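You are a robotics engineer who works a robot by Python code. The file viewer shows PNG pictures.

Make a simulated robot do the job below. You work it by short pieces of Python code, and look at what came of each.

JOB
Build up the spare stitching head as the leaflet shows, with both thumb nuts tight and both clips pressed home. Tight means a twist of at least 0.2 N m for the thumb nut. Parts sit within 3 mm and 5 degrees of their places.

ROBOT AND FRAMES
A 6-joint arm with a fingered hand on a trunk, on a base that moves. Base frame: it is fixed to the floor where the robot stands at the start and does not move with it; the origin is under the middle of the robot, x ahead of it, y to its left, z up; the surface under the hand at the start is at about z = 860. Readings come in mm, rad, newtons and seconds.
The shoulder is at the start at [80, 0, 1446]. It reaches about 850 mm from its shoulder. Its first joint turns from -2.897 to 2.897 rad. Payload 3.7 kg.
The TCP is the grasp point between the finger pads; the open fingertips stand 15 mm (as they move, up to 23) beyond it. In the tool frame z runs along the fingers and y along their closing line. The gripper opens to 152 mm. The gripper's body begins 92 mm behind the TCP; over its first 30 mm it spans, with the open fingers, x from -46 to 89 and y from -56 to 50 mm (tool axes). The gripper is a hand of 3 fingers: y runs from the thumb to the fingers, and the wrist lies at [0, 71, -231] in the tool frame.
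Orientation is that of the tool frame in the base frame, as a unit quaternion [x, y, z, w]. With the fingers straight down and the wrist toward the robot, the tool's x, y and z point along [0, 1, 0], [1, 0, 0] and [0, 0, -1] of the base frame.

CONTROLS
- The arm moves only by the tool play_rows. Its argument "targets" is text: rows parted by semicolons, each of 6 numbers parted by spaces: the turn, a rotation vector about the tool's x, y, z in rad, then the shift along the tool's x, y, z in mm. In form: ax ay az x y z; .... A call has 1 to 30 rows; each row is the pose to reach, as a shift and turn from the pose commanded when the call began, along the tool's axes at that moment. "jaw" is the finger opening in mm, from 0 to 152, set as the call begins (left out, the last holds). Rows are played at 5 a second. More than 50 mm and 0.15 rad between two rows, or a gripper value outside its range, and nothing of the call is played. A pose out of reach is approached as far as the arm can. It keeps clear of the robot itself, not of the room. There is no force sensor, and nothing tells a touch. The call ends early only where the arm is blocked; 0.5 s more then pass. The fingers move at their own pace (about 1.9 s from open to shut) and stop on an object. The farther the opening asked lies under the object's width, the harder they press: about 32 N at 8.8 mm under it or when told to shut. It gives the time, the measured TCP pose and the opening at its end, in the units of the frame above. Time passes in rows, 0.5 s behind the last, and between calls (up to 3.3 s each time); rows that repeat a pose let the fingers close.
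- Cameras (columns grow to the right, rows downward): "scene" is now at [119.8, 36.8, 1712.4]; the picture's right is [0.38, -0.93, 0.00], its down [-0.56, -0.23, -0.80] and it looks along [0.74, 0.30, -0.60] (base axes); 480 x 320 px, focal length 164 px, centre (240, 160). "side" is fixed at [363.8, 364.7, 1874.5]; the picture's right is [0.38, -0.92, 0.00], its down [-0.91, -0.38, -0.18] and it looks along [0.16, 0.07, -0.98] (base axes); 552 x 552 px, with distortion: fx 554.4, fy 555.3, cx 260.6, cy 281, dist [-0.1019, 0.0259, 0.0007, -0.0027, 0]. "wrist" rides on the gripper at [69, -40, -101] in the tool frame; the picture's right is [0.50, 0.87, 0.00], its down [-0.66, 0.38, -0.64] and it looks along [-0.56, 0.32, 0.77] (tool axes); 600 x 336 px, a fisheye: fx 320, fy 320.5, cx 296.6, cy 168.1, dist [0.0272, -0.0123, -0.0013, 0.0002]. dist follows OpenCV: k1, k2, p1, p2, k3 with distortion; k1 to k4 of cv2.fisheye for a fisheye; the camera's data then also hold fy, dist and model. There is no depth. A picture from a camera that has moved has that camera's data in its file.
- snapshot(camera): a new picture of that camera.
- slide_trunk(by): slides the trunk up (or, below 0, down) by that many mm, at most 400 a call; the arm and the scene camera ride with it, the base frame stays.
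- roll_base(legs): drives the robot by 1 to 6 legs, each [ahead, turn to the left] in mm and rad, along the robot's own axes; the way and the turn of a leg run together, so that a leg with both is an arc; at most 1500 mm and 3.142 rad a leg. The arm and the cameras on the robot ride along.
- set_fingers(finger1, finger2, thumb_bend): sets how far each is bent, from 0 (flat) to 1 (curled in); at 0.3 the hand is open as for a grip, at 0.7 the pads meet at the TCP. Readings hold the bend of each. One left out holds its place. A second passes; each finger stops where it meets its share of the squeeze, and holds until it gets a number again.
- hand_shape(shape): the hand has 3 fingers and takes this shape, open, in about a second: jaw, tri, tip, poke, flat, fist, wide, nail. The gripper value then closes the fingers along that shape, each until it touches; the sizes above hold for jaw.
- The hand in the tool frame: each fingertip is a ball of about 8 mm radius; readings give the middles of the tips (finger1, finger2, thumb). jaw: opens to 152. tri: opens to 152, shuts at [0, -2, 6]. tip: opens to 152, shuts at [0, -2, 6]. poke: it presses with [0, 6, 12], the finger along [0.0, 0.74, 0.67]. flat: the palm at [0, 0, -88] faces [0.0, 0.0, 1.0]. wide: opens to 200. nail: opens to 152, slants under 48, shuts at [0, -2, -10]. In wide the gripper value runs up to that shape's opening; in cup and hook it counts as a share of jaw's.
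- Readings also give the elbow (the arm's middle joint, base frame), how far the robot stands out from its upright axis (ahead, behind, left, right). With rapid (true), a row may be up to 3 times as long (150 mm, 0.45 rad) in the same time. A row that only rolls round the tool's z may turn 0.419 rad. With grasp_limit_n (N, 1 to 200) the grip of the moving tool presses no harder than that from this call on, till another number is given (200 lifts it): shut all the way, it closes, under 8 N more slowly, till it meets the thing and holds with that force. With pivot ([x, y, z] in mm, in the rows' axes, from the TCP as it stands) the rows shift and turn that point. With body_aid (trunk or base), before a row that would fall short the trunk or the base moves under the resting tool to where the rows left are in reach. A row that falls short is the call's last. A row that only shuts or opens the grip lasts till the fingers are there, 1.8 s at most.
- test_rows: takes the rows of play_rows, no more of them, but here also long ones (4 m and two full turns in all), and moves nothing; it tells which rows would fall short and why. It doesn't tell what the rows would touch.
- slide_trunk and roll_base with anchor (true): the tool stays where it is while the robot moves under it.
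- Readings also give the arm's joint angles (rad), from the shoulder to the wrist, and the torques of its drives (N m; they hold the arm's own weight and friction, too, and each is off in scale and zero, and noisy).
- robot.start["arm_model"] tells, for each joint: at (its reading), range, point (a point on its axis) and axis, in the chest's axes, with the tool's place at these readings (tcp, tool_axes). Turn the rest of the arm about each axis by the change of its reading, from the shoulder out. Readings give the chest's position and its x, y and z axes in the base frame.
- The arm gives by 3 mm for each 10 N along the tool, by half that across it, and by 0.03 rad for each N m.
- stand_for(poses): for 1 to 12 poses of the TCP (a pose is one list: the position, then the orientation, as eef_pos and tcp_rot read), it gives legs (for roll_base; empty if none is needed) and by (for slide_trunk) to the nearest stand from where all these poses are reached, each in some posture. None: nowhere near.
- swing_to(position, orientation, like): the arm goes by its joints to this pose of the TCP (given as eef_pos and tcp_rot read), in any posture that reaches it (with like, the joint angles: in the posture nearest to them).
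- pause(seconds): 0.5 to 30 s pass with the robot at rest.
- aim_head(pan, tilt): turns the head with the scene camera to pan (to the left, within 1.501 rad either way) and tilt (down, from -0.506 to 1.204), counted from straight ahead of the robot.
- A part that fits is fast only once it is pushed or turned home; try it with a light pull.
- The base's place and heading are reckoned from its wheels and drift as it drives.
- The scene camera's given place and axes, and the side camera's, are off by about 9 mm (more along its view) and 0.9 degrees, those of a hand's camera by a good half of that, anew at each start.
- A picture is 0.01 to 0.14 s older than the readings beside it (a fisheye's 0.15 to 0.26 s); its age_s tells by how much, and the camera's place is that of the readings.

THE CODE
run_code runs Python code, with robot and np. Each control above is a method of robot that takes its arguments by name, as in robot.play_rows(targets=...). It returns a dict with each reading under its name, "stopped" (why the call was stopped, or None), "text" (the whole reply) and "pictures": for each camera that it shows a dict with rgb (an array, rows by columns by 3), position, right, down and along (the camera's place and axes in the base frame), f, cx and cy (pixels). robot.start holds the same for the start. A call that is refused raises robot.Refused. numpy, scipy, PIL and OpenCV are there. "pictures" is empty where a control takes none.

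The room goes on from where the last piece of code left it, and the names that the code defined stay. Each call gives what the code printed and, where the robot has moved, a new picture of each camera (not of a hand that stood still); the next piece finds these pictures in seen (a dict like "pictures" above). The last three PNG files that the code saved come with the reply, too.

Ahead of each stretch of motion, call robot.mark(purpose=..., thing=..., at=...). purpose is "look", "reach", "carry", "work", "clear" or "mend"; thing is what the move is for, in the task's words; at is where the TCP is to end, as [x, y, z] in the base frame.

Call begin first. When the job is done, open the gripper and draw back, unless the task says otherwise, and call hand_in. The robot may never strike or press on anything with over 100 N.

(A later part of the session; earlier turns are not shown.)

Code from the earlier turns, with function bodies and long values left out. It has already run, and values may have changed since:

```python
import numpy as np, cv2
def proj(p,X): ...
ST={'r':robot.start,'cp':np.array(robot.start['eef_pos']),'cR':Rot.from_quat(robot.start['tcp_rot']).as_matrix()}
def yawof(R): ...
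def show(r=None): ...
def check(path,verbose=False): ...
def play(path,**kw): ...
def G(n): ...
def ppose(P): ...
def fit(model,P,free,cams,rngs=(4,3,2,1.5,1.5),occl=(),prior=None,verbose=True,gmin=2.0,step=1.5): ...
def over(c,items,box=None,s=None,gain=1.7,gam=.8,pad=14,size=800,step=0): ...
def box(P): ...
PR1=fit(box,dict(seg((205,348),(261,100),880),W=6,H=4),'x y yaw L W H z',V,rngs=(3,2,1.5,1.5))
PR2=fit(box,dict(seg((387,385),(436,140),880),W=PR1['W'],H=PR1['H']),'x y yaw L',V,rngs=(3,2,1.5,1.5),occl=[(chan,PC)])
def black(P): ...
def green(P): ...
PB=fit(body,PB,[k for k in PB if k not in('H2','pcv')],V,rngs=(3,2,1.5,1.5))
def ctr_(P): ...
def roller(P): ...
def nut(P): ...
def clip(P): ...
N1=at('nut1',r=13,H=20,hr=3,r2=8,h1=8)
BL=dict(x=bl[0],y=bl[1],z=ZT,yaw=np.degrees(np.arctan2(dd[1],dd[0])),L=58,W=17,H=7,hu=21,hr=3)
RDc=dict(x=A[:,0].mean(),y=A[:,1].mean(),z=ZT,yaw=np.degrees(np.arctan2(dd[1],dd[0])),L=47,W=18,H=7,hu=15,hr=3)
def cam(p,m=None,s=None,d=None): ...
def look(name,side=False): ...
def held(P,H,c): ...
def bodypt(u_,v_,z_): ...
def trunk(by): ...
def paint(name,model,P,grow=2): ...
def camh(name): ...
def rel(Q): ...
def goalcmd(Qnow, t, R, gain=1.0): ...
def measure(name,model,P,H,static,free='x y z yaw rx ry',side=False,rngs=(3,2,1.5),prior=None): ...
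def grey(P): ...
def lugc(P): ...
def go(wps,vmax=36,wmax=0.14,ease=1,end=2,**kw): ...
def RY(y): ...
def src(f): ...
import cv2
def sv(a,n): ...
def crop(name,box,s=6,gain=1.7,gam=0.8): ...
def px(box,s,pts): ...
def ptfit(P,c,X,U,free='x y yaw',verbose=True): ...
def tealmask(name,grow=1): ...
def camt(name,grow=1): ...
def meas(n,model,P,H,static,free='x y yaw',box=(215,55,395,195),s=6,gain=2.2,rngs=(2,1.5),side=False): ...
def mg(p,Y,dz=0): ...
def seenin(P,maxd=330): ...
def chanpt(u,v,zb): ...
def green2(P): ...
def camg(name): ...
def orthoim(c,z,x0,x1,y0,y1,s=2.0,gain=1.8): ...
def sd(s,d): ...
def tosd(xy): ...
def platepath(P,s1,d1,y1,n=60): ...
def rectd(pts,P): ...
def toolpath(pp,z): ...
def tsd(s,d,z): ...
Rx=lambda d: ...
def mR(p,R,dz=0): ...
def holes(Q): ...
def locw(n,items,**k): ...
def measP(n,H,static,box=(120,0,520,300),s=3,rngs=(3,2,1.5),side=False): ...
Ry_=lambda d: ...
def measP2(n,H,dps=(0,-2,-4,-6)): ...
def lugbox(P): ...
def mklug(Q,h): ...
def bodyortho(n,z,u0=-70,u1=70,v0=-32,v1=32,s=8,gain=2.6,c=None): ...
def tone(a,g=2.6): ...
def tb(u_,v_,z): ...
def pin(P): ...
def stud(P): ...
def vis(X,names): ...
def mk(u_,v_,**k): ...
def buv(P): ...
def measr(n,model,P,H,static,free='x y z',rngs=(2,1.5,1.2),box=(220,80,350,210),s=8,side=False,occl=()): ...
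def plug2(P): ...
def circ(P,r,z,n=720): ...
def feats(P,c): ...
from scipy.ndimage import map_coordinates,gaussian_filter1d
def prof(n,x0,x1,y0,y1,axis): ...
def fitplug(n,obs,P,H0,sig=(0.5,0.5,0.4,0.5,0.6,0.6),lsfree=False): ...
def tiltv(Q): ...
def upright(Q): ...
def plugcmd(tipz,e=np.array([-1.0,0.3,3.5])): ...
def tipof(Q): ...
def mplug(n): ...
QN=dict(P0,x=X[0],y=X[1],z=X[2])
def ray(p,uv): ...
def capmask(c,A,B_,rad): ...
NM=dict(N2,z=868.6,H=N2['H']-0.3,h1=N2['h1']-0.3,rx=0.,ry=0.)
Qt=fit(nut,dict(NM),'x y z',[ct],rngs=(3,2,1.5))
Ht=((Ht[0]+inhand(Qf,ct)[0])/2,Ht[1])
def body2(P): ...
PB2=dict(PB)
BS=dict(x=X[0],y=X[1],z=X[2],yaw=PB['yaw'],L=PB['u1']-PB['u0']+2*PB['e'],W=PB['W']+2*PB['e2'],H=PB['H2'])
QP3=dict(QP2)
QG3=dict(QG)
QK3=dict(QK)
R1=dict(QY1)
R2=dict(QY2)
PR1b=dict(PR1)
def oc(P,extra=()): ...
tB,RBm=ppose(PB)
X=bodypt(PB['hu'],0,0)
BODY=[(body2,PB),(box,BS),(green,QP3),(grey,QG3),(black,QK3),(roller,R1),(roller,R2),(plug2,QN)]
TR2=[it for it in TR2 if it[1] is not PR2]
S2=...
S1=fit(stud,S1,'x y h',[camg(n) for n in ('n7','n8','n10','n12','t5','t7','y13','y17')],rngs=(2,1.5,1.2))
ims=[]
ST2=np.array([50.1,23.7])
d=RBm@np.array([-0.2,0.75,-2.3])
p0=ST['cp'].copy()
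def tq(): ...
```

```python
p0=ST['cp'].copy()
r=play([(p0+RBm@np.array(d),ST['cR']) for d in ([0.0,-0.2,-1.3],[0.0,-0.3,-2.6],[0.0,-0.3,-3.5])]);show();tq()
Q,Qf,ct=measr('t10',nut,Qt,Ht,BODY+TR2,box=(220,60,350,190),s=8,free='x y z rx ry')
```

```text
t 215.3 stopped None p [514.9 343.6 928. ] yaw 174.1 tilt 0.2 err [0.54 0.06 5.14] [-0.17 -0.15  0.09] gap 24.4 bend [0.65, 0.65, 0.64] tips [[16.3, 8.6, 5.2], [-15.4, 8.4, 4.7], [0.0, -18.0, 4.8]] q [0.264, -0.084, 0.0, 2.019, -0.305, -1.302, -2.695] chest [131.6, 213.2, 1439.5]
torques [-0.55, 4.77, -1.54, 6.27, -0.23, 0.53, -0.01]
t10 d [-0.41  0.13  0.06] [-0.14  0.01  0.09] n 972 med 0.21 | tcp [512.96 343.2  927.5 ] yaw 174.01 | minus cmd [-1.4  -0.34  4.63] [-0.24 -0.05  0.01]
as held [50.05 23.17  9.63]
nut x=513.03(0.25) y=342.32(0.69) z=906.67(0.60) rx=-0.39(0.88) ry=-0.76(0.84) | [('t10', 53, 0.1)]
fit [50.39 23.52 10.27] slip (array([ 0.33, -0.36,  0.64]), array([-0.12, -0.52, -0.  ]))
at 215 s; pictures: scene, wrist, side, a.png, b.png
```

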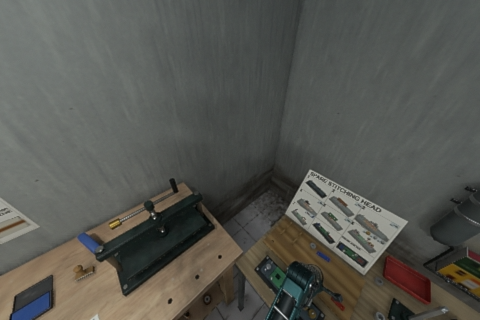

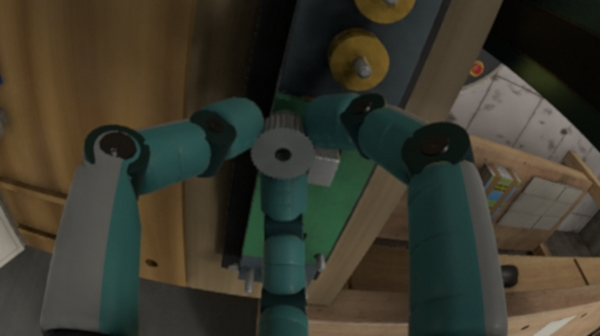

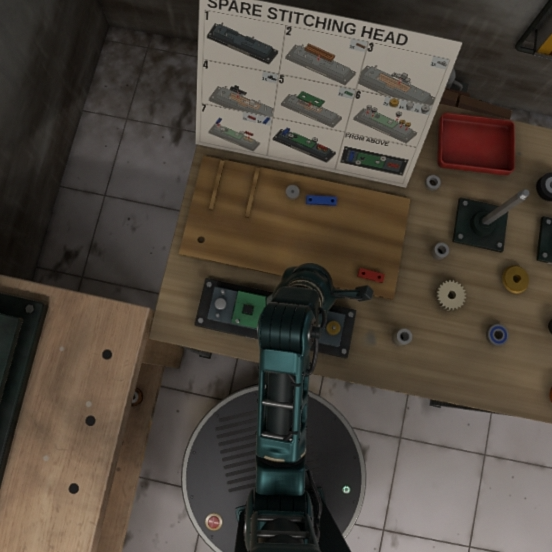

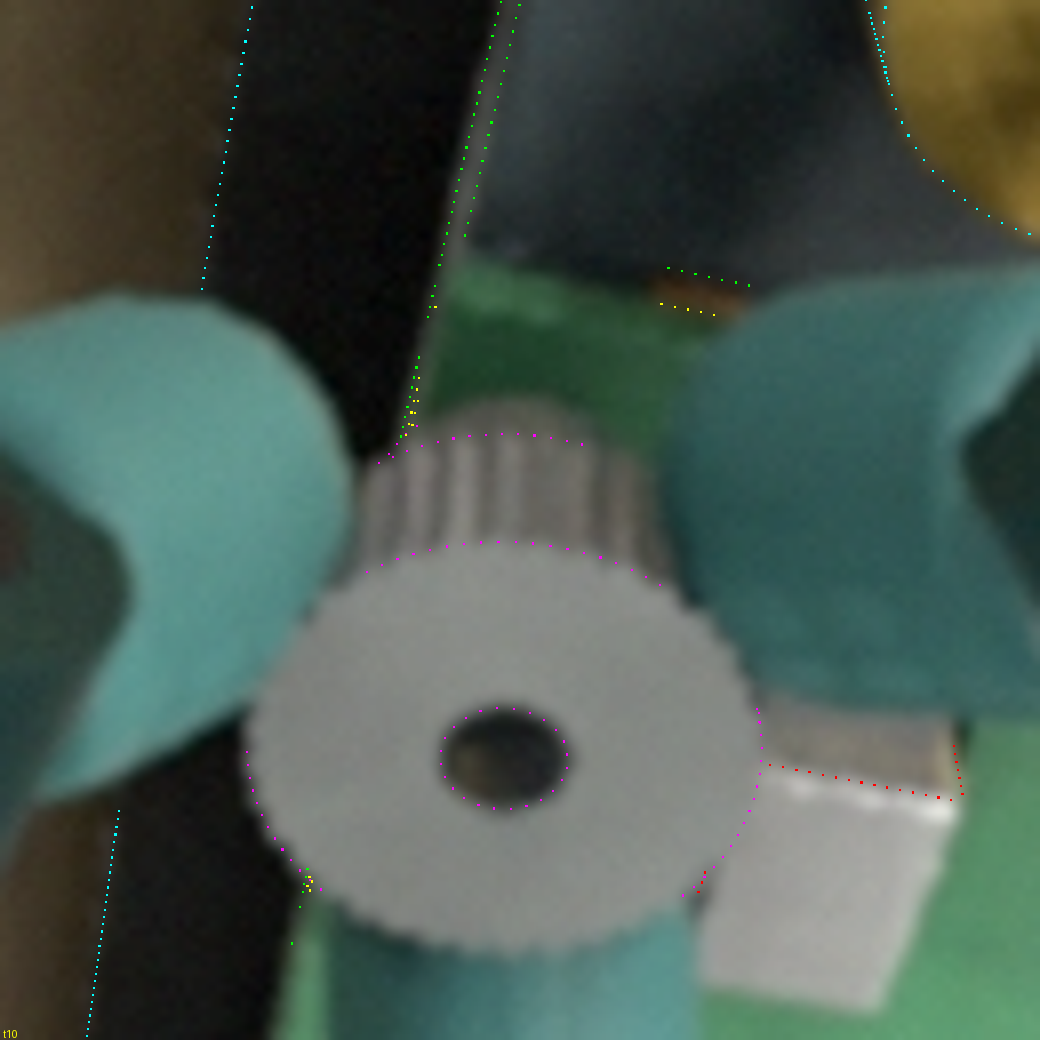

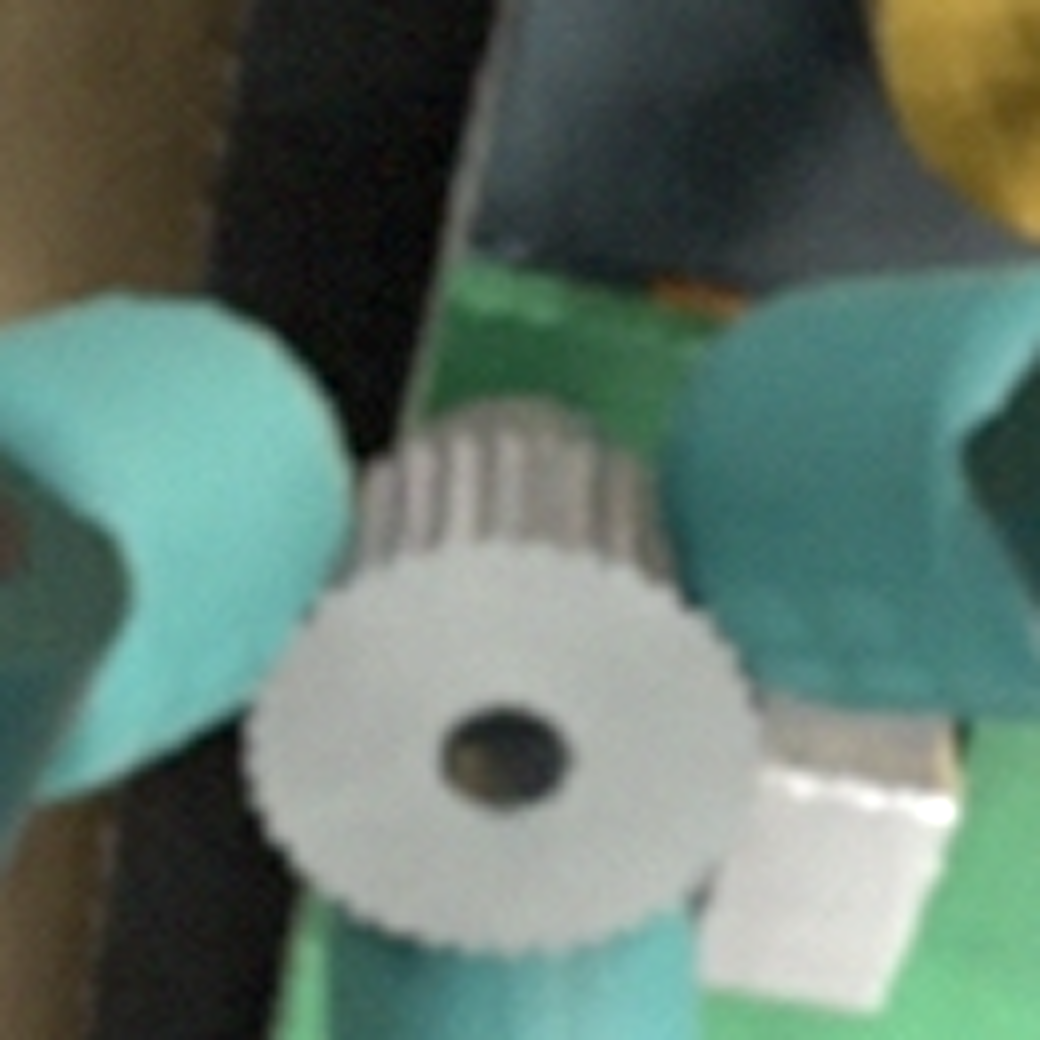

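```python
p0=ST['cp'].copy()
r=play([(p0+RBm@np.array(d),ST['cR']) for d in ([0.0,0.1,-1.3],[0.0,0.2,-2.6],[0.0,0.2,-3.5])]);show();tq()
Q,Qf,ct=measr('t11',nut,Qt,Ht,BODY+TR2,box=(220,60,350,190),s=8,free='x y z rx ry')
```

```text
t 216.0 stopped None p [513.3 343.9 926.7] yaw 174.1 tilt 0.3 err [-1.25  0.33  7.34] [-0.09 -0.24  0.09] gap 24.3 bend [0.65, 0.65, 0.64] tips [[16.3, 8.6, 5.2], [-15.4, 8.4, 4.7], [0.2, -16.9, 5.2]] q [0.264, -0.084, 0.0, 2.014, -0.305, -1.297, -2.693] chest [130.4, 212.5, 1439.9]
torques [-0.31, 3.72, -0.56, 3.28, -0.14, 0.4, 0.04]
t11 d [-0.91 -0.14 -0.31] [-0.12  0.1   0.04] n 976 med 0.23 | tcp [513.37 343.28 925.93] yaw 174.02 | minus cmd [-1.19 -0.29  6.56] [-0.23 -0.11  0.02]
as held [50.04 23.61  8.05]
nut x=513.61(0.29) y=342.81(0.80) z=905.25(0.72) rx=-0.38(0.94) ry=-1.71(0.93) | [('t11', 53, 0.14)]
fit [50.01 24.18  8.85] slip (array([ 0.57, -0.  ,  0.8 ]), array([-0.11, -1.41, -0.  ]))
at 216 s; pictures: scene, wrist, side, a.png, b.png
```

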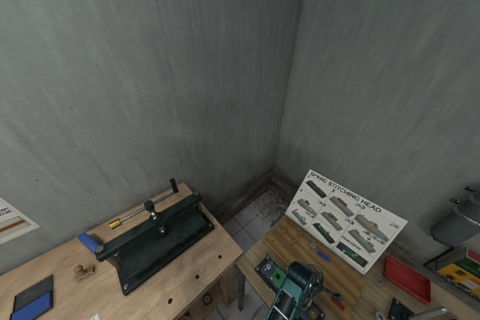

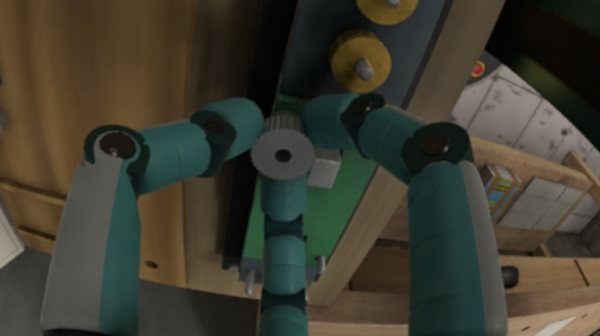

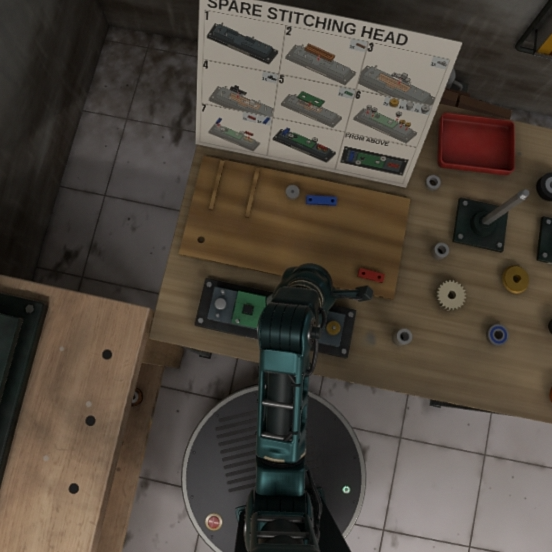

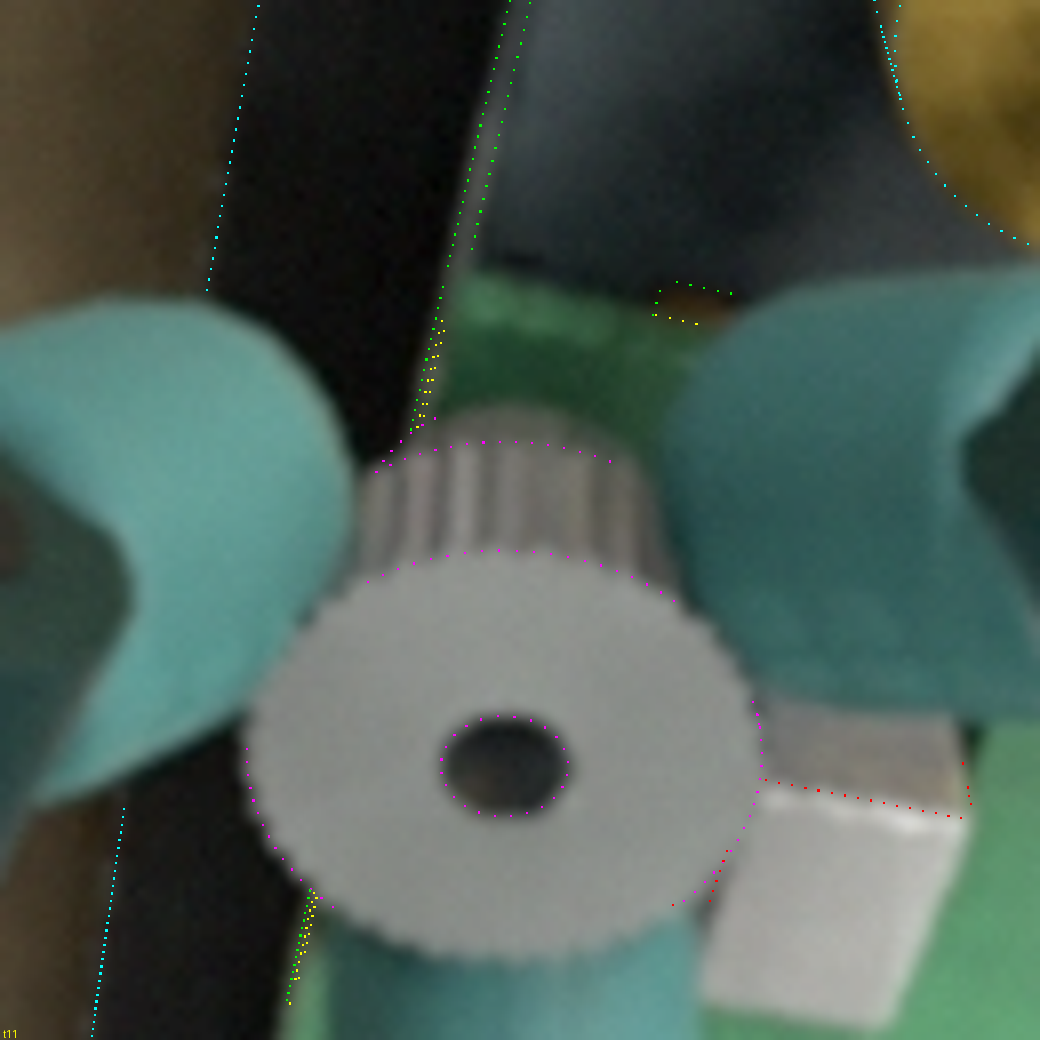

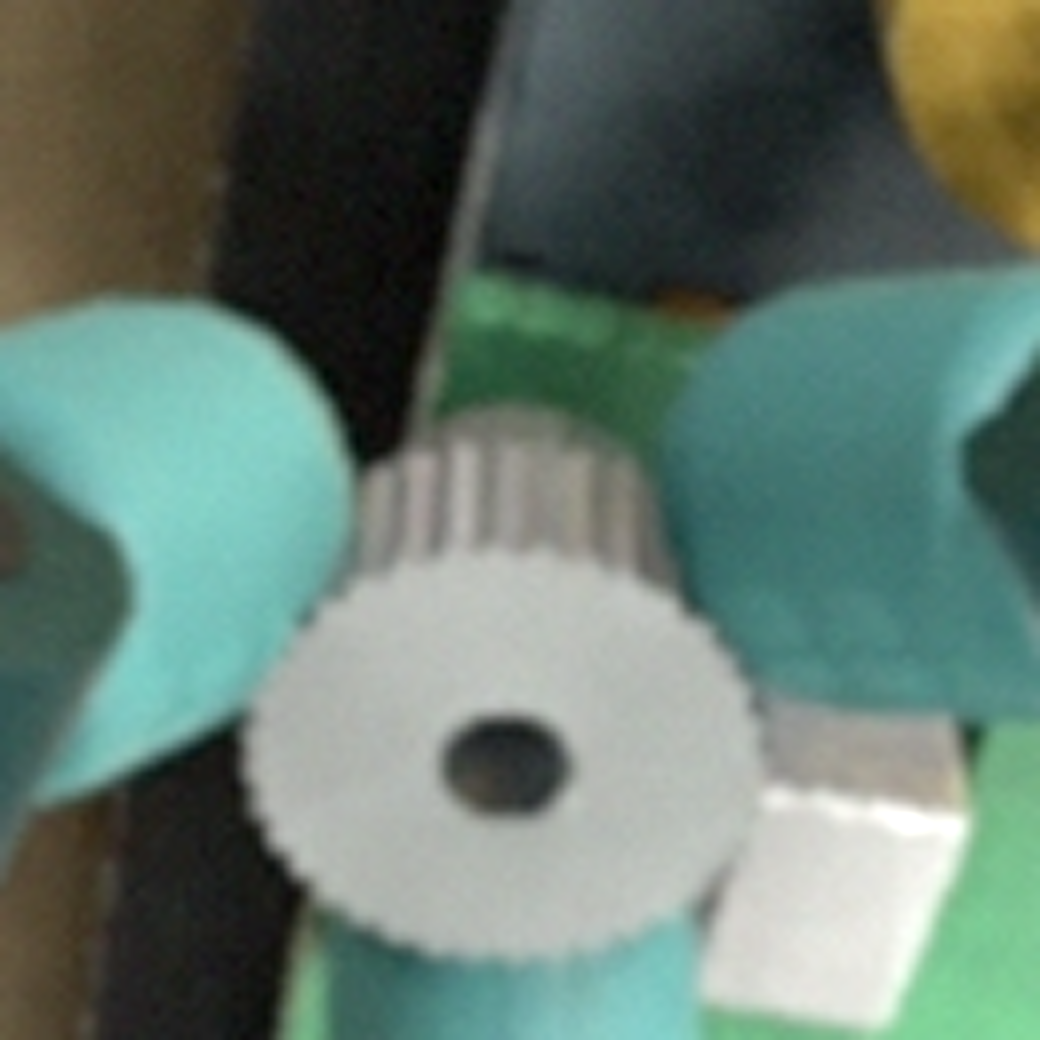

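```python
CN=ST['cp']+ST['cR']@np.r_[Ht[0][:2],0]
robot.mark(purpose='work',thing='thumb nut',at=[float(x) for x in ST['cp']])
def turnpath(Y0,Y1,z0,z1,C,h=(0.5,0.2),step=17.,ease=True):
    n=int(np.ceil(abs(Y1-Y0)/step));w=np.ones(n)
    if ease: w=np.r_[0.6,np.ones(max(n-1,1)),0.45]
    s=np.cumsum(w)/w.sum();out=[]
    for t in s:
        R=RY(Y0+(Y1-Y0)*t);out.append((np.r_[C[:2],z0+(z1-z0)*t]-R@np.r_[h,0],R))
    return out
z=ST['cp'][2]
path=turnpath(174,122,z,z-0.2,CN,h=Ht[0][:2],step=11);print(check(path),len(path))
r=play(path);show();tq()
Q,Qf,ct=measr('t12',nut,Qt,Ht,BODY+TR2,box=(220,60,350,190),s=8,free='x y z rx ry')
```

```text
0.2493643366576801 6
t 217.5 stopped None p [513.4 343.5 926.3] yaw 122.2 tilt 0.1 err [-1.43  0.4   7.14] [ 0.03 -0.11  0.16] gap 24.9 bend [0.65, 0.66, 0.64] tips [[16.3, 8.6, 5.2], [-15.4, 8.4, 4.7], [0.2, -16.9, 5.2]] q [0.148, 0.066, 0.0, 1.845, -0.712, -1.777, -1.857] chest [129.0, 213.1, 1440.3]
torques [-0.56, 7.67, -0.43, 3.59, -0.17, 0.48, 0.24]
t12 d [-0.16  0.25  1.12] [-0.91 -0.2   1.75] n 739 med 0.43 | tcp [514.38 341.56 927.  ] yaw 123.68 | minus cmd [-0.45 -1.53  7.84] [-0.84 -0.19  1.68]
as held [51.64 24.1   9.13]
nut x=512.49(0.84) y=339.77(1.17) z=908.76(1.03) rx=-1.89(1.85) ry=-0.51(1.37) | [('t12', 39, 0.19)]
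fit [52.79 22.53 12.37] slip (array([-0.18, -1.97,  3.22]), array([-1.32,  0.39,  0.01]))
at 218 s; pictures: scene, wrist, side, a.png, b.png
```

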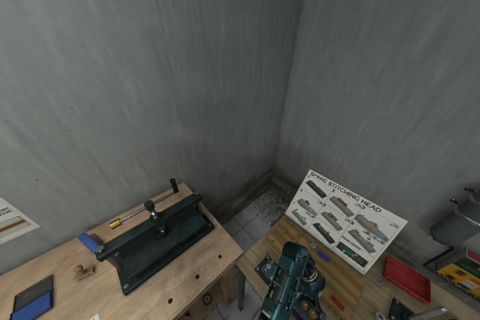

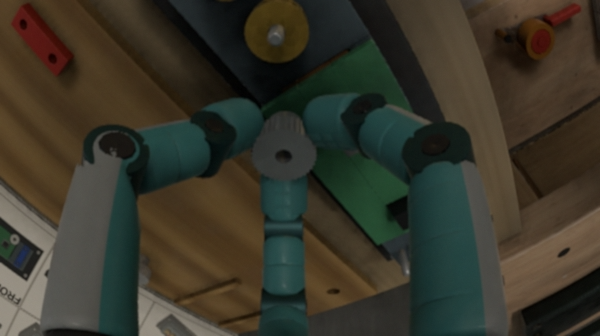

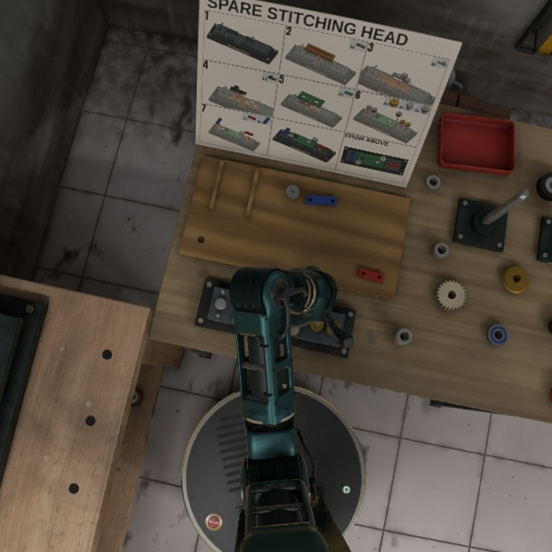

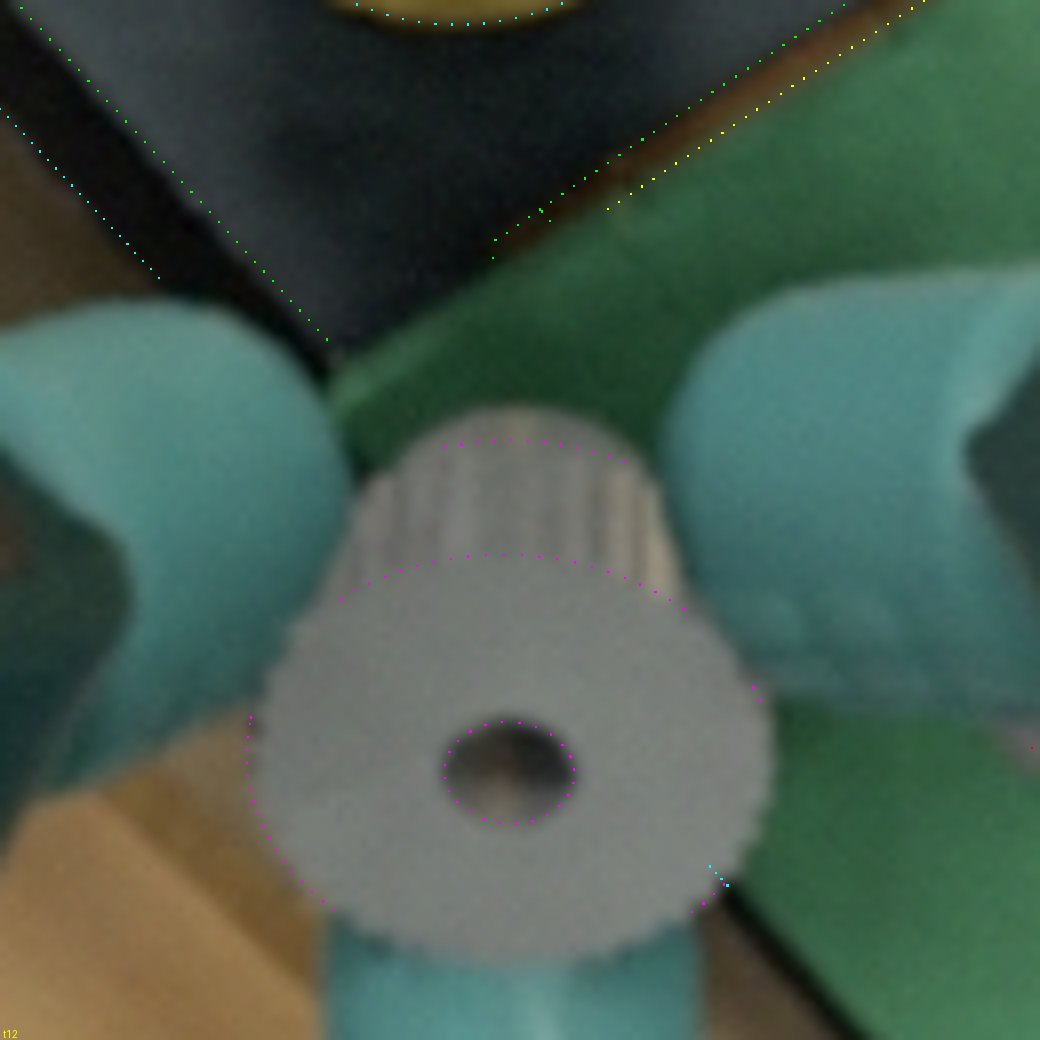

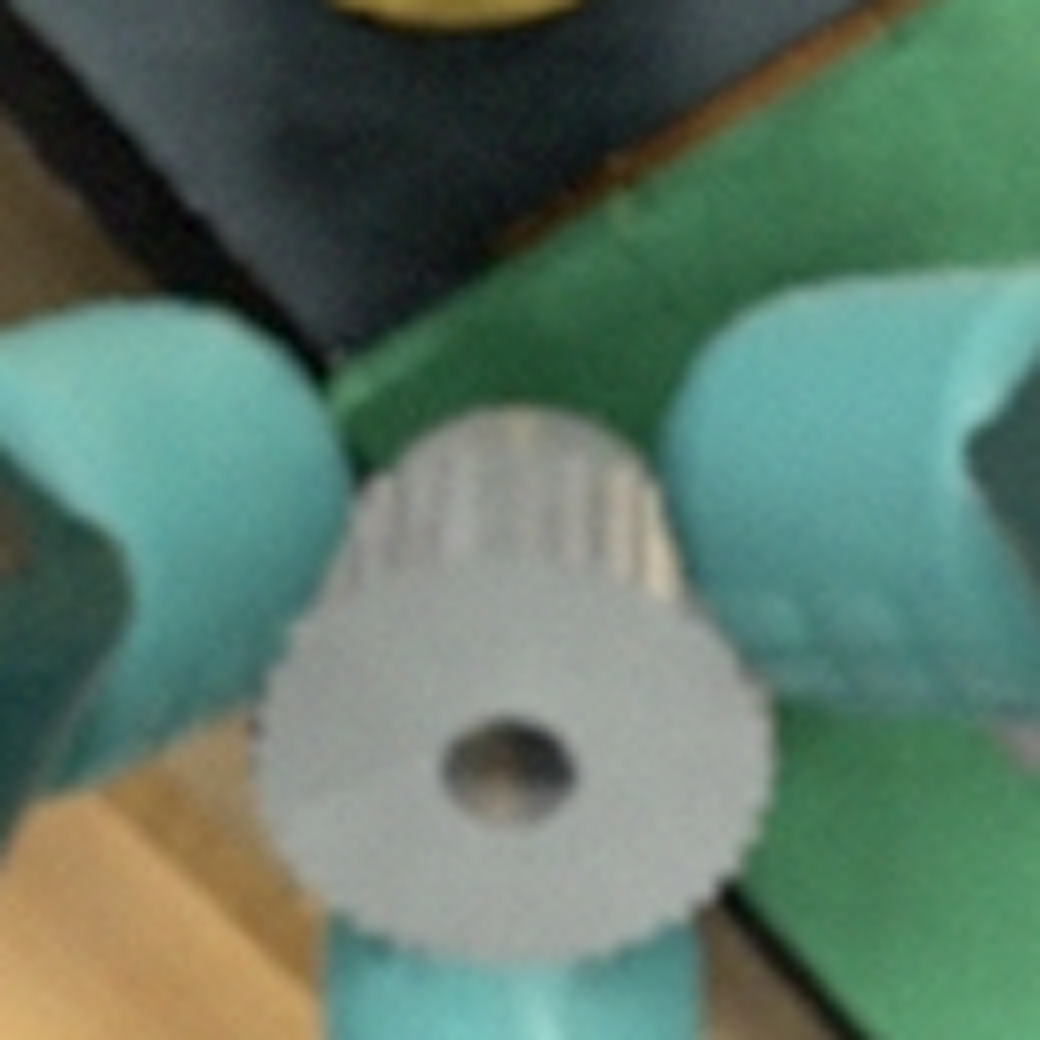

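```python
def nutmeas(n,Q0,new=True,free='z',show_=True,side=False):
    if new: look(n,side)
    paint(n,nut,Q0,4);c=locw(n,BODY+TR2,verbose=False);ct=camt(n)
    Qz=fit(nut,dict(Q0),'x y',[ct],rngs=(3,2,1.5),verbose=False);Qz=fit(nut,dict(Q0),free,[ct],rngs=(3,2,1.5),verbose=False)
    print(n,'tcp',np.round(RBm.T@(c['tp']-tB),2),'yaw %.1f'%yawof(c['tR']),'err',np.round(c['tp']-ST['cp'],2),'nut',np.round(rel(Qz)[0],2))
    return Qz,ct
def nuttop(n,Q,rr=(4.5,11.5),N=360):
    c=cam(n);a=np.radians(np.arange(N));rs=np.linspace(*rr,15);t=ctr_(Q)+[0,0,Q['H']]
    X=t+np.stack([rs[:,None]*np.cos(a),rs[:,None]*np.sin(a),0*rs[:,None]*a],-1);U=proj(c,X.reshape(-1,3))
    g=G(n)['rgb'].astype(float).mean(2);return map_coordinates(g,[U[:,1],U[:,0]],order=1).reshape(len(rs),N)
X=bodypt(*ST2,8.6);QT2=dict(NM,x=X[0],y=X[1],z=X[2],rx=0.,ry=0.)
Qz,ct=nutmeas('t13',QT2)
Qxy=fit(nut,dict(QT2),'x y',[ct],rngs=(3,2,1.5));print(rel(Qxy)[0])
ims=[]
for n in ('t2','t4','t7','t9','t11','t13'):
    g=G(n)['rgb'][120:186,248:318].astype(float).mean(2);g=cv2.GaussianBlur(g,(0,0),0.8);m=np.median(g[22:48,12:22])
    ims.append(cv2.resize(np.clip(128+(g/m-1)*900,0,255).astype(np.uint8),None,fx=6,fy=6,interpolation=cv2.INTER_CUBIC))
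sv(np.stack([np.vstack([np.hstack(ims[:3]),np.hstack(ims[3:])])]*3,-1),'a.png')
sv(over(ct,[(nut,Qz)],box=(220,80,350,200),s=8),'b.png')
```

```text
t13 tcp [51.4  24.68 30.65] yaw 123.7 err [-0.48 -1.57  7.88] nut [50.1  23.7   9.46]
nut x=514.15(0.11) y=342.97(0.15) | [('t13', 49, 0.4)]
[49.95 24.74  8.6 ]
at 218 s; pictures: a.png, b.png
```

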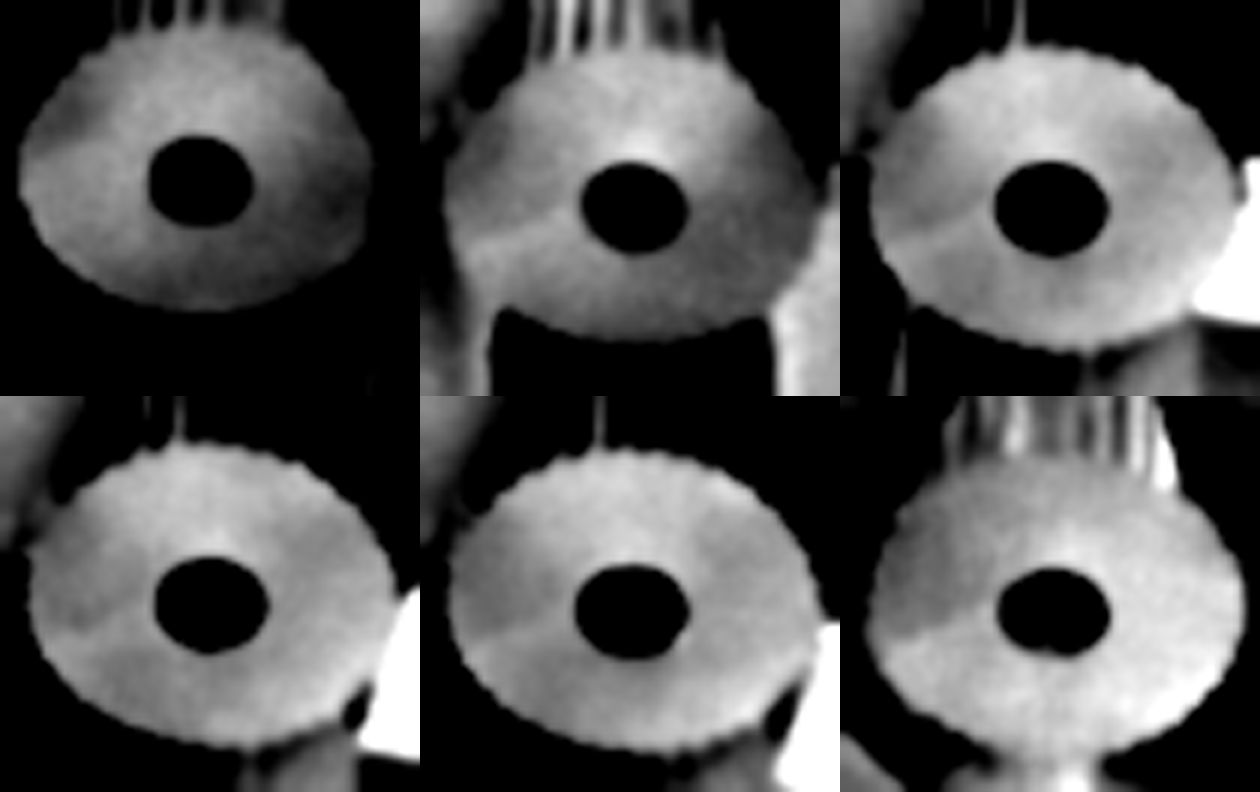

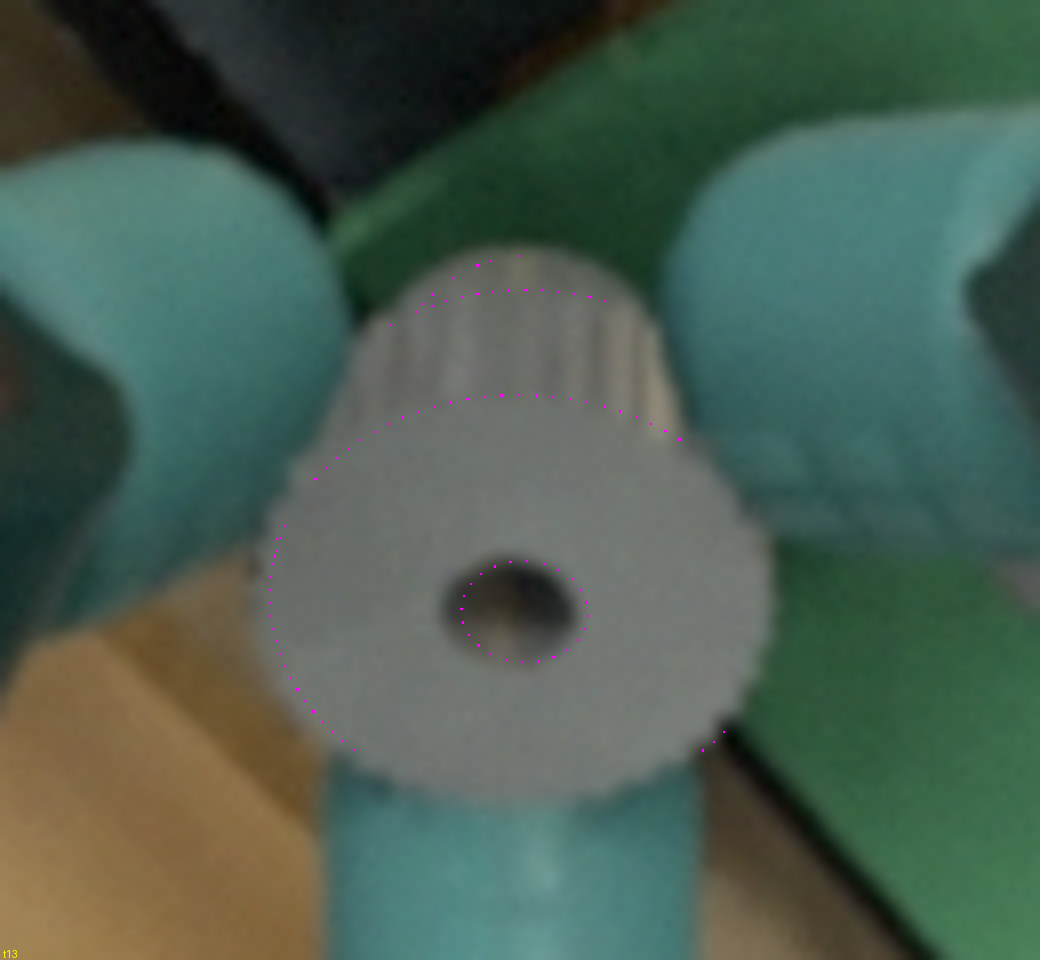

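```python
ZH=924.0
def back(Y0,Y1,z,C,jaw=28,h=(0.5,0.2),settle=True):
    p0=ST['cp'].copy();R0=ST['cR']
    path=[(p0+[0,0,0.35*(z-p0[2])],R0)]+turnpath(Y0,Y1,z,z,C,h=h,step=21.)
    if settle: path+=[path[-1]]
    assert check(path)>0;r=play(path,jaw=jaw);return r
r=back(122,177,ZH,CN);show();tq()
Qz,ct=nutmeas('t14',QT2)
Qxy=fit(nut,dict(QT2),'x y z rx ry',[ct],rngs=(3,2,1.5));print(rel(Qxy))
sv(over(ct,[(nut,Qz)]+BODY,box=(200,50,380,210),s=6),'a.png')
```

```text
Traceback (most recent call last):
  File "code213", line 7, in <module>
    r=back(122,177,ZH,CN);show();tq()
  File "code213", line 6, in back
    assert check(path)>0;r=play(path,jaw=jaw);return r
                           ~~~~^^^^^^^^^^^^^^
  File "code8", line 57, in play
    r=robot.play_rows(targets=rows_of(path),**kw);ST['r']=r;ST['cp'],ST['cR']=np.array(path[-1][0],float),path[-1][1]
Refused: row 2 steps farther than a row can; nothing moved
at 218 s; pictures: scene, wrist, side
```

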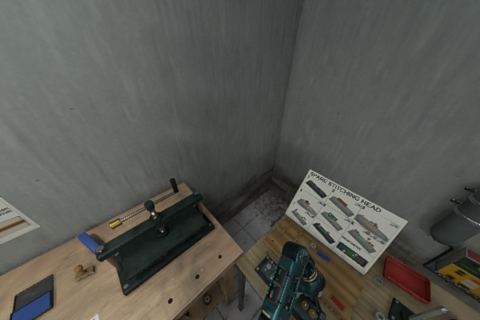

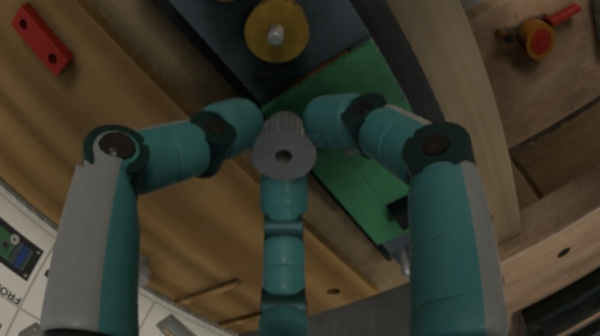

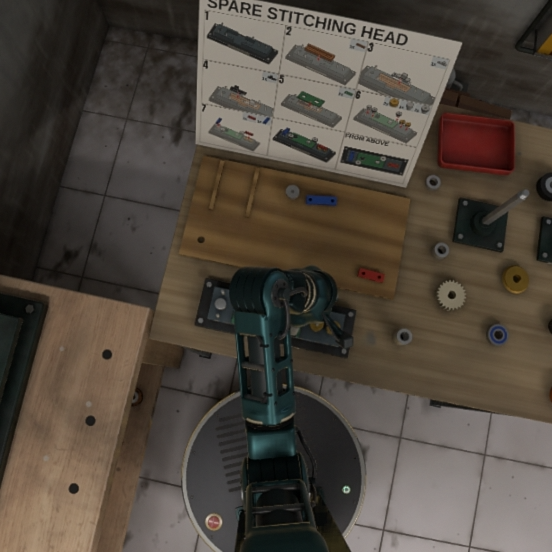

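```python
def back(Y0,Y1,z,C,jaw=28,settle=True):
    p0=ST['cp'].copy();R0=ST['cR'];pz=np.r_[C[:2],z];s=np.sign(Y1-Y0)
    path=[(p0+(pz-p0)*0.3,R0),(pz,RY(Y0+s*5))]+turnpath(Y0+s*5,Y1,z,z,C,h=(0,0),step=21.)
    if settle: path+=[path[-1]]
    assert check(path)>0;r=play(path,jaw=jaw);return r
CN=np.r_[(ST['cp'][:2]+ (CN-RY(174)@np.r_[Ht[0][:2],0])[:2])/2,0];print(CN)
r=back(122,177,ZH,CN);show();tq()
Qz,ct=nutmeas('t14',QT2)
Qxy=fit(nut,dict(QT2),'x y z rx ry',[ct],rngs=(3,2,1.5));print(rel(Qxy))
sv(over(ct,[(nut,Qz)]+BODY,box=(200,50,380,210),s=6),'a.png')
```

```text
[514.69 343.34   0.  ]
t 219.3 stopped None p [513.8 343.2 927.8] yaw 177.0 tilt 0.4 err [-0.89 -0.14  3.8 ] [-0.33 -0.15  0.  ] gap 28.7 bend [0.64, 0.64, 0.63] tips [[17.5, 9.8, 5.4], [-16.9, 10.3, 4.7], [0.7, -19.2, 5.0]] q [0.276, -0.086, 0.0, 2.023, -0.265, -1.29, -2.758] chest [130.6, 211.1, 1440.2]
torques [-0.58, 7.44, -1.95, 6.34, -0.16, 0.63, 0.03]
t14 tcp [49.51 25.12 31.18] yaw 176.6 err [-0.25  0.13  3.57] nut [50.1  23.7   9.18]
nut x=513.52(0.46) y=342.50(0.68) z=905.50(0.61) rx=-0.43(1.08) ry=-1.11(1.19) | [('t14', 64, 0.24)]
(array([50.3 , 24.04,  9.1 ]), array([ 0.41, -1.22, 79.55]))
at 219 s; pictures: scene, wrist, side, a.png
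```

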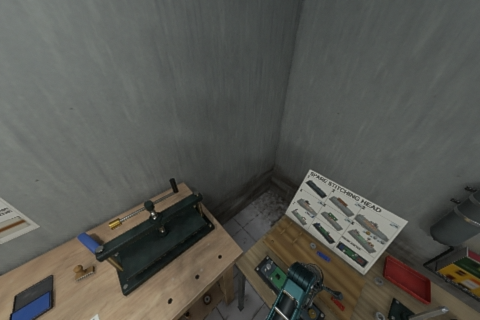

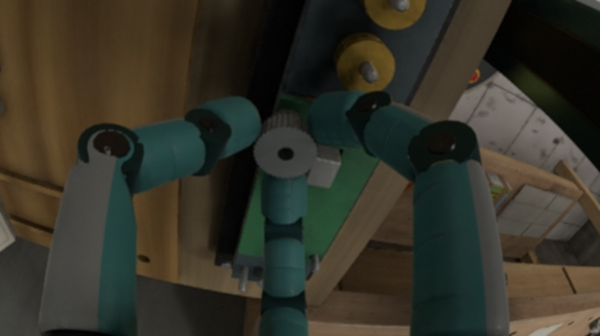

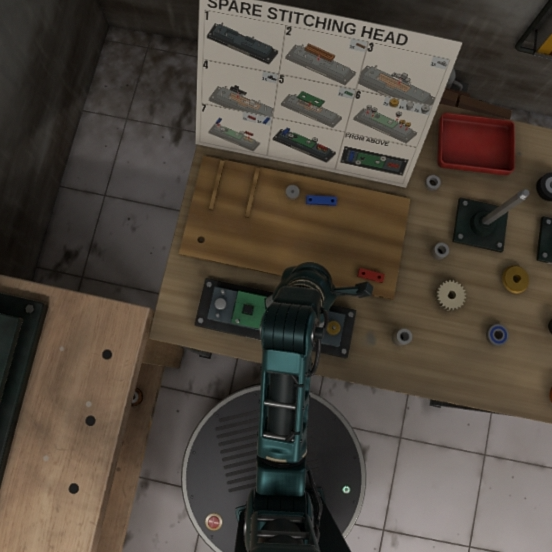

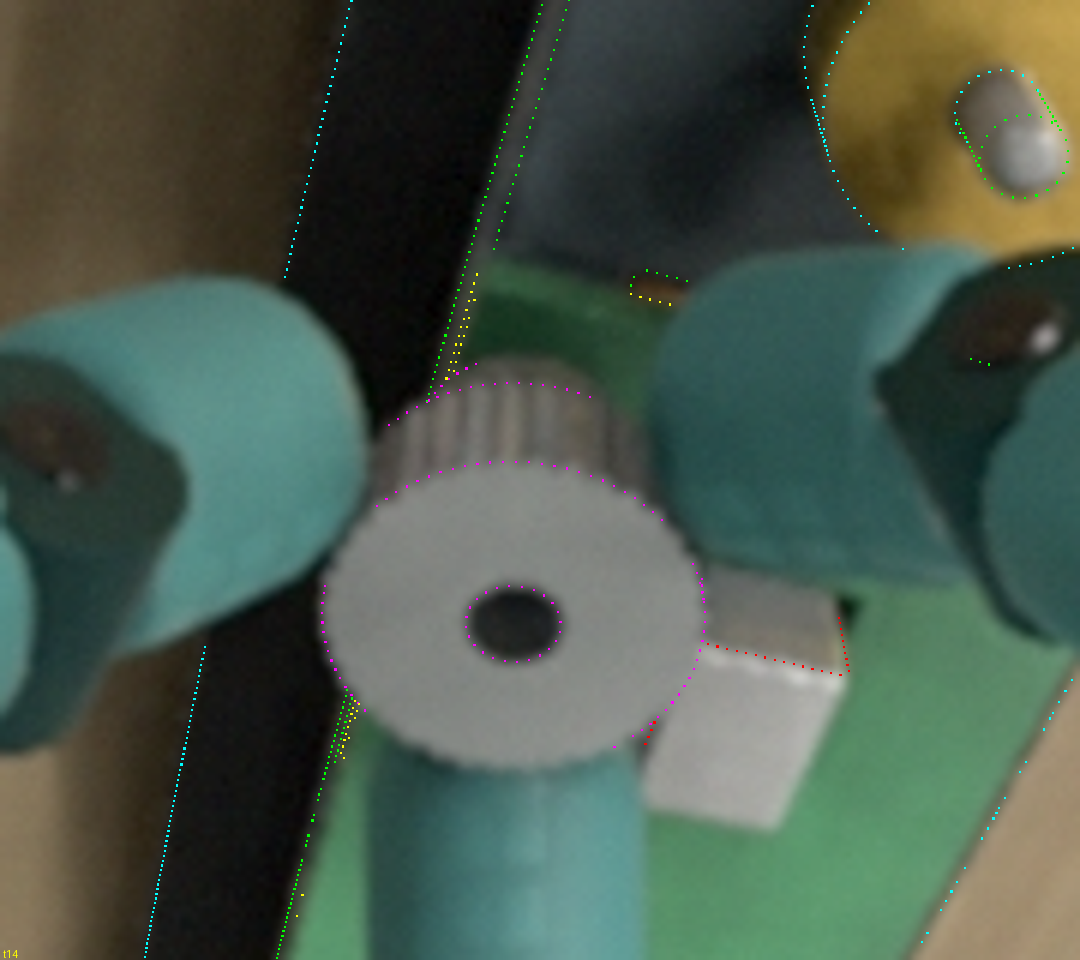

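```python
CN=CN+RBm@np.array([-0.2,-0.7,0]);ZH=925.0
LOG=[]
def fwd(Y0,Y1,z,C,push=1.8,lim=15,step=19.,jaw=6):
    pz=np.r_[C[:2],z]
    r=play([(pz,RY(Y0))]*2+[(pz-[0,0,push],RY(Y0-4))]+turnpath(Y0-4,Y1,z-push,z-push,C,h=(0,0),step=step),jaw=jaw,grasp_limit_n=lim)
    LOG.append(('f',r['time_s'],r['eef_pos'],r['joint torques'],r['finger_gap']));return r
r=fwd(177,106,ZH,CN);show();tq()
r=back(106,177,ZH,CN,jaw=33);show();tq()
Qz,ct=nutmeas('t15',QT2)
sv(over(ct,[(nut,Qz)]+BODY,box=(200,50,380,210),s=6),'a.png')
```

```text
t 221.3 stopped None p [512.2 342.8 927.8] yaw 106.0 tilt 0.4 err [-1.77 -0.6   4.6 ] [-0.18 -0.37 -0.02] gap 26.5 bend [0.65, 0.65, 0.64] tips [[16.3, 9.2, 4.2], [-16.2, 8.7, 4.1], [0.5, -17.6, 5.3]] q [0.147, 0.115, 0.0, 1.789, -0.752, -1.948, -1.642] chest [130.4, 213.3, 1441.3]
torques [-1.0, 8.38, -0.93, 4.06, 0.13, -0.31, -0.18]
t 224.0 stopped None p [512.9 345.1 930.5] yaw 176.8 tilt 0.3 err [-1.07  1.7   5.5 ] [-0.01 -0.32 -0.24] gap 32.5 bend [0.62, 0.62, 0.62] tips [[20.6, 12.1, 6.0], [-21.9, 12.5, 6.1], [0.4, -23.6, 5.5]] q [0.276, -0.089, 0.0, 2.033, -0.267, -1.292, -2.751] chest [130.0, 213.0, 1441.3]
torques [-0.41, 4.82, -0.91, 6.0, -0.18, 0.55, 0.02]
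t15 tcp [48.89 23.71 32.68] yaw 176.8 err [-1.02  0.42  4.08] nut [50.1  23.7   8.94]
at 224 s; pictures: scene, wrist, side, a.png
```

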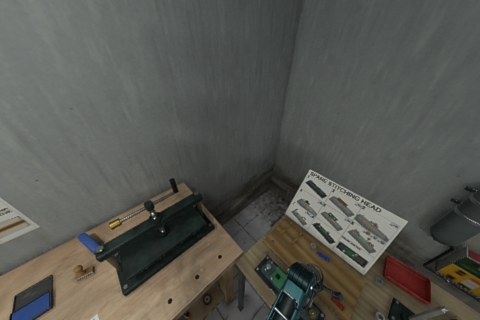

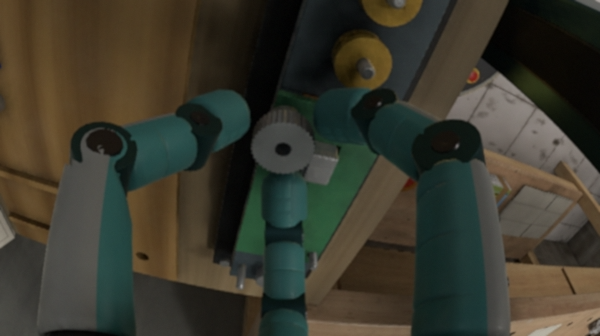

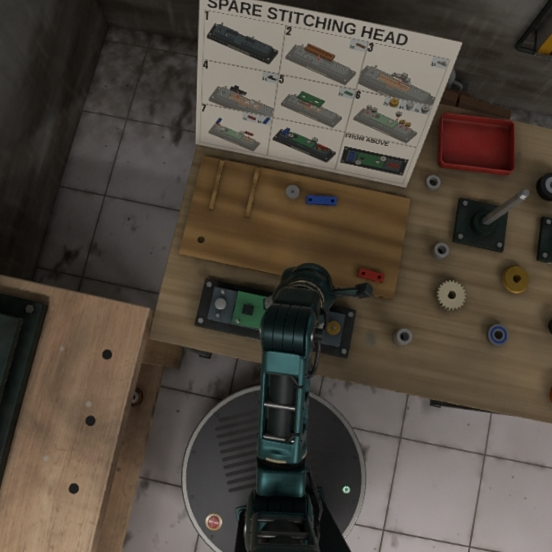

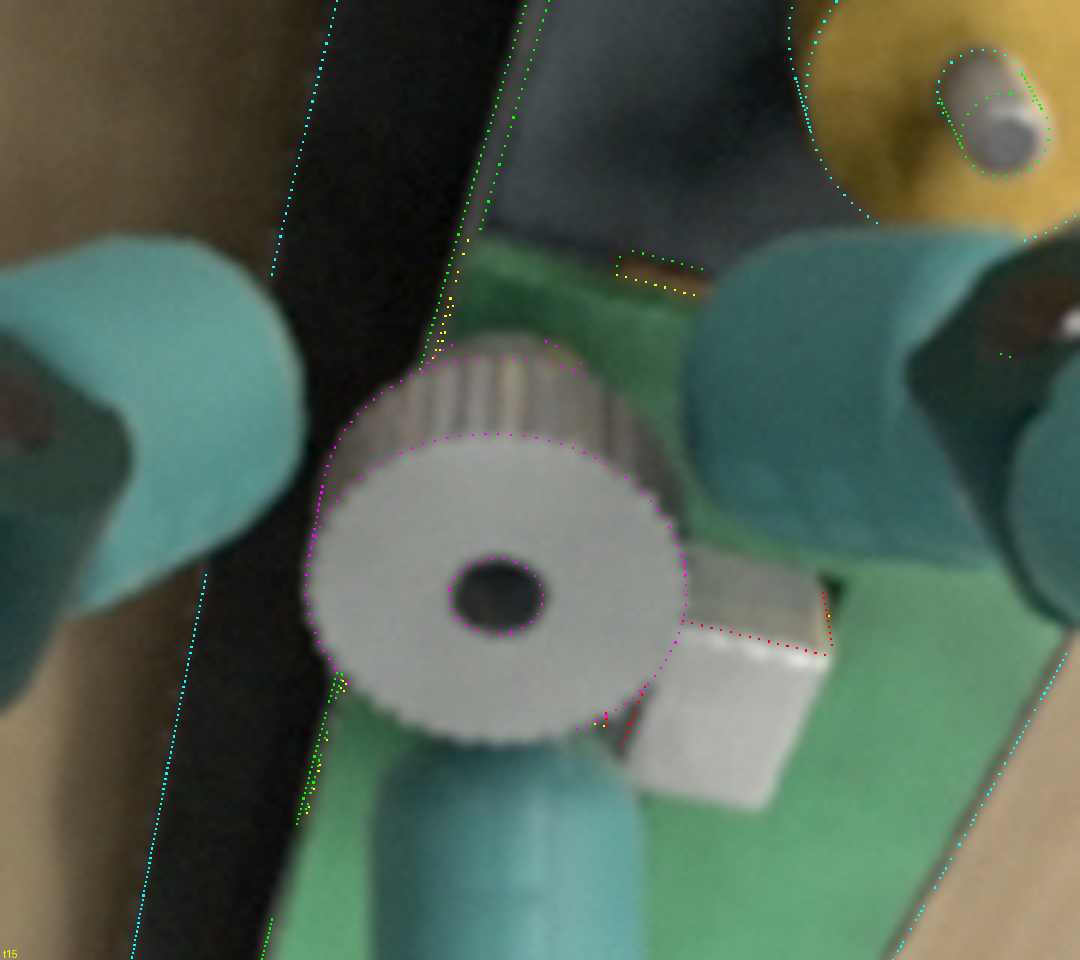

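```python
CN=CN+RBm@np.array([0.3,0.1,0])
for i in range(4):
    r=fwd(177,106,ZH,CN);print(r['time_s'],r['eef_pos'],r['joint torques'],r['finger_gap'])
    r=back(106,177,ZH,CN,jaw=33)
    Qz,ct=nutmeas('t%d'%(16+i),QT2)
sv(over(ct,[(nut,Qz)]+BODY,box=(200,50,380,210),s=6),'a.png')
```

```text
226.4 [513.6, 343.6, 927.4] [-0.4, 8.49, -1.1, 4.11, -0.49, 0.04, -0.03] 24.3
t16 tcp [49.8  24.31 32.5 ] yaw 176.3 err [-0.42 -0.08  3.89] nut [50.1  23.7   8.85]
231.7 [513.2, 343.1, 926.3] [-1.08, 9.62, -1.25, 4.79, -0.21, 0.4, 0.04] 23.4
t17 tcp [50.32 24.34 32.63] yaw 177.0 err [-0.3  -0.6   4.03] nut [50.1  23.7   8.56]
237.1 [513.3, 343.0, 928.9] [-1.19, 7.5, -1.12, 4.07, -0.51, 0.11, 0.0] 23.7
t18 tcp [49.68 23.91 32.21] yaw 176.8 err [-0.83 -0.04  3.61] nut [50.1  23.7   8.48]
242.1 [512.0, 343.8, 927.5] [0.29, 8.84, -0.86, 4.54, -0.79, 0.19, 0.08] 24.6
t19 tcp [49.58 24.   32.82] yaw 174.1 err [-0.77  0.07  4.21] nut [50.1  23.7   8.44]
at 244 s; pictures: scene, wrist, side, a.png
```

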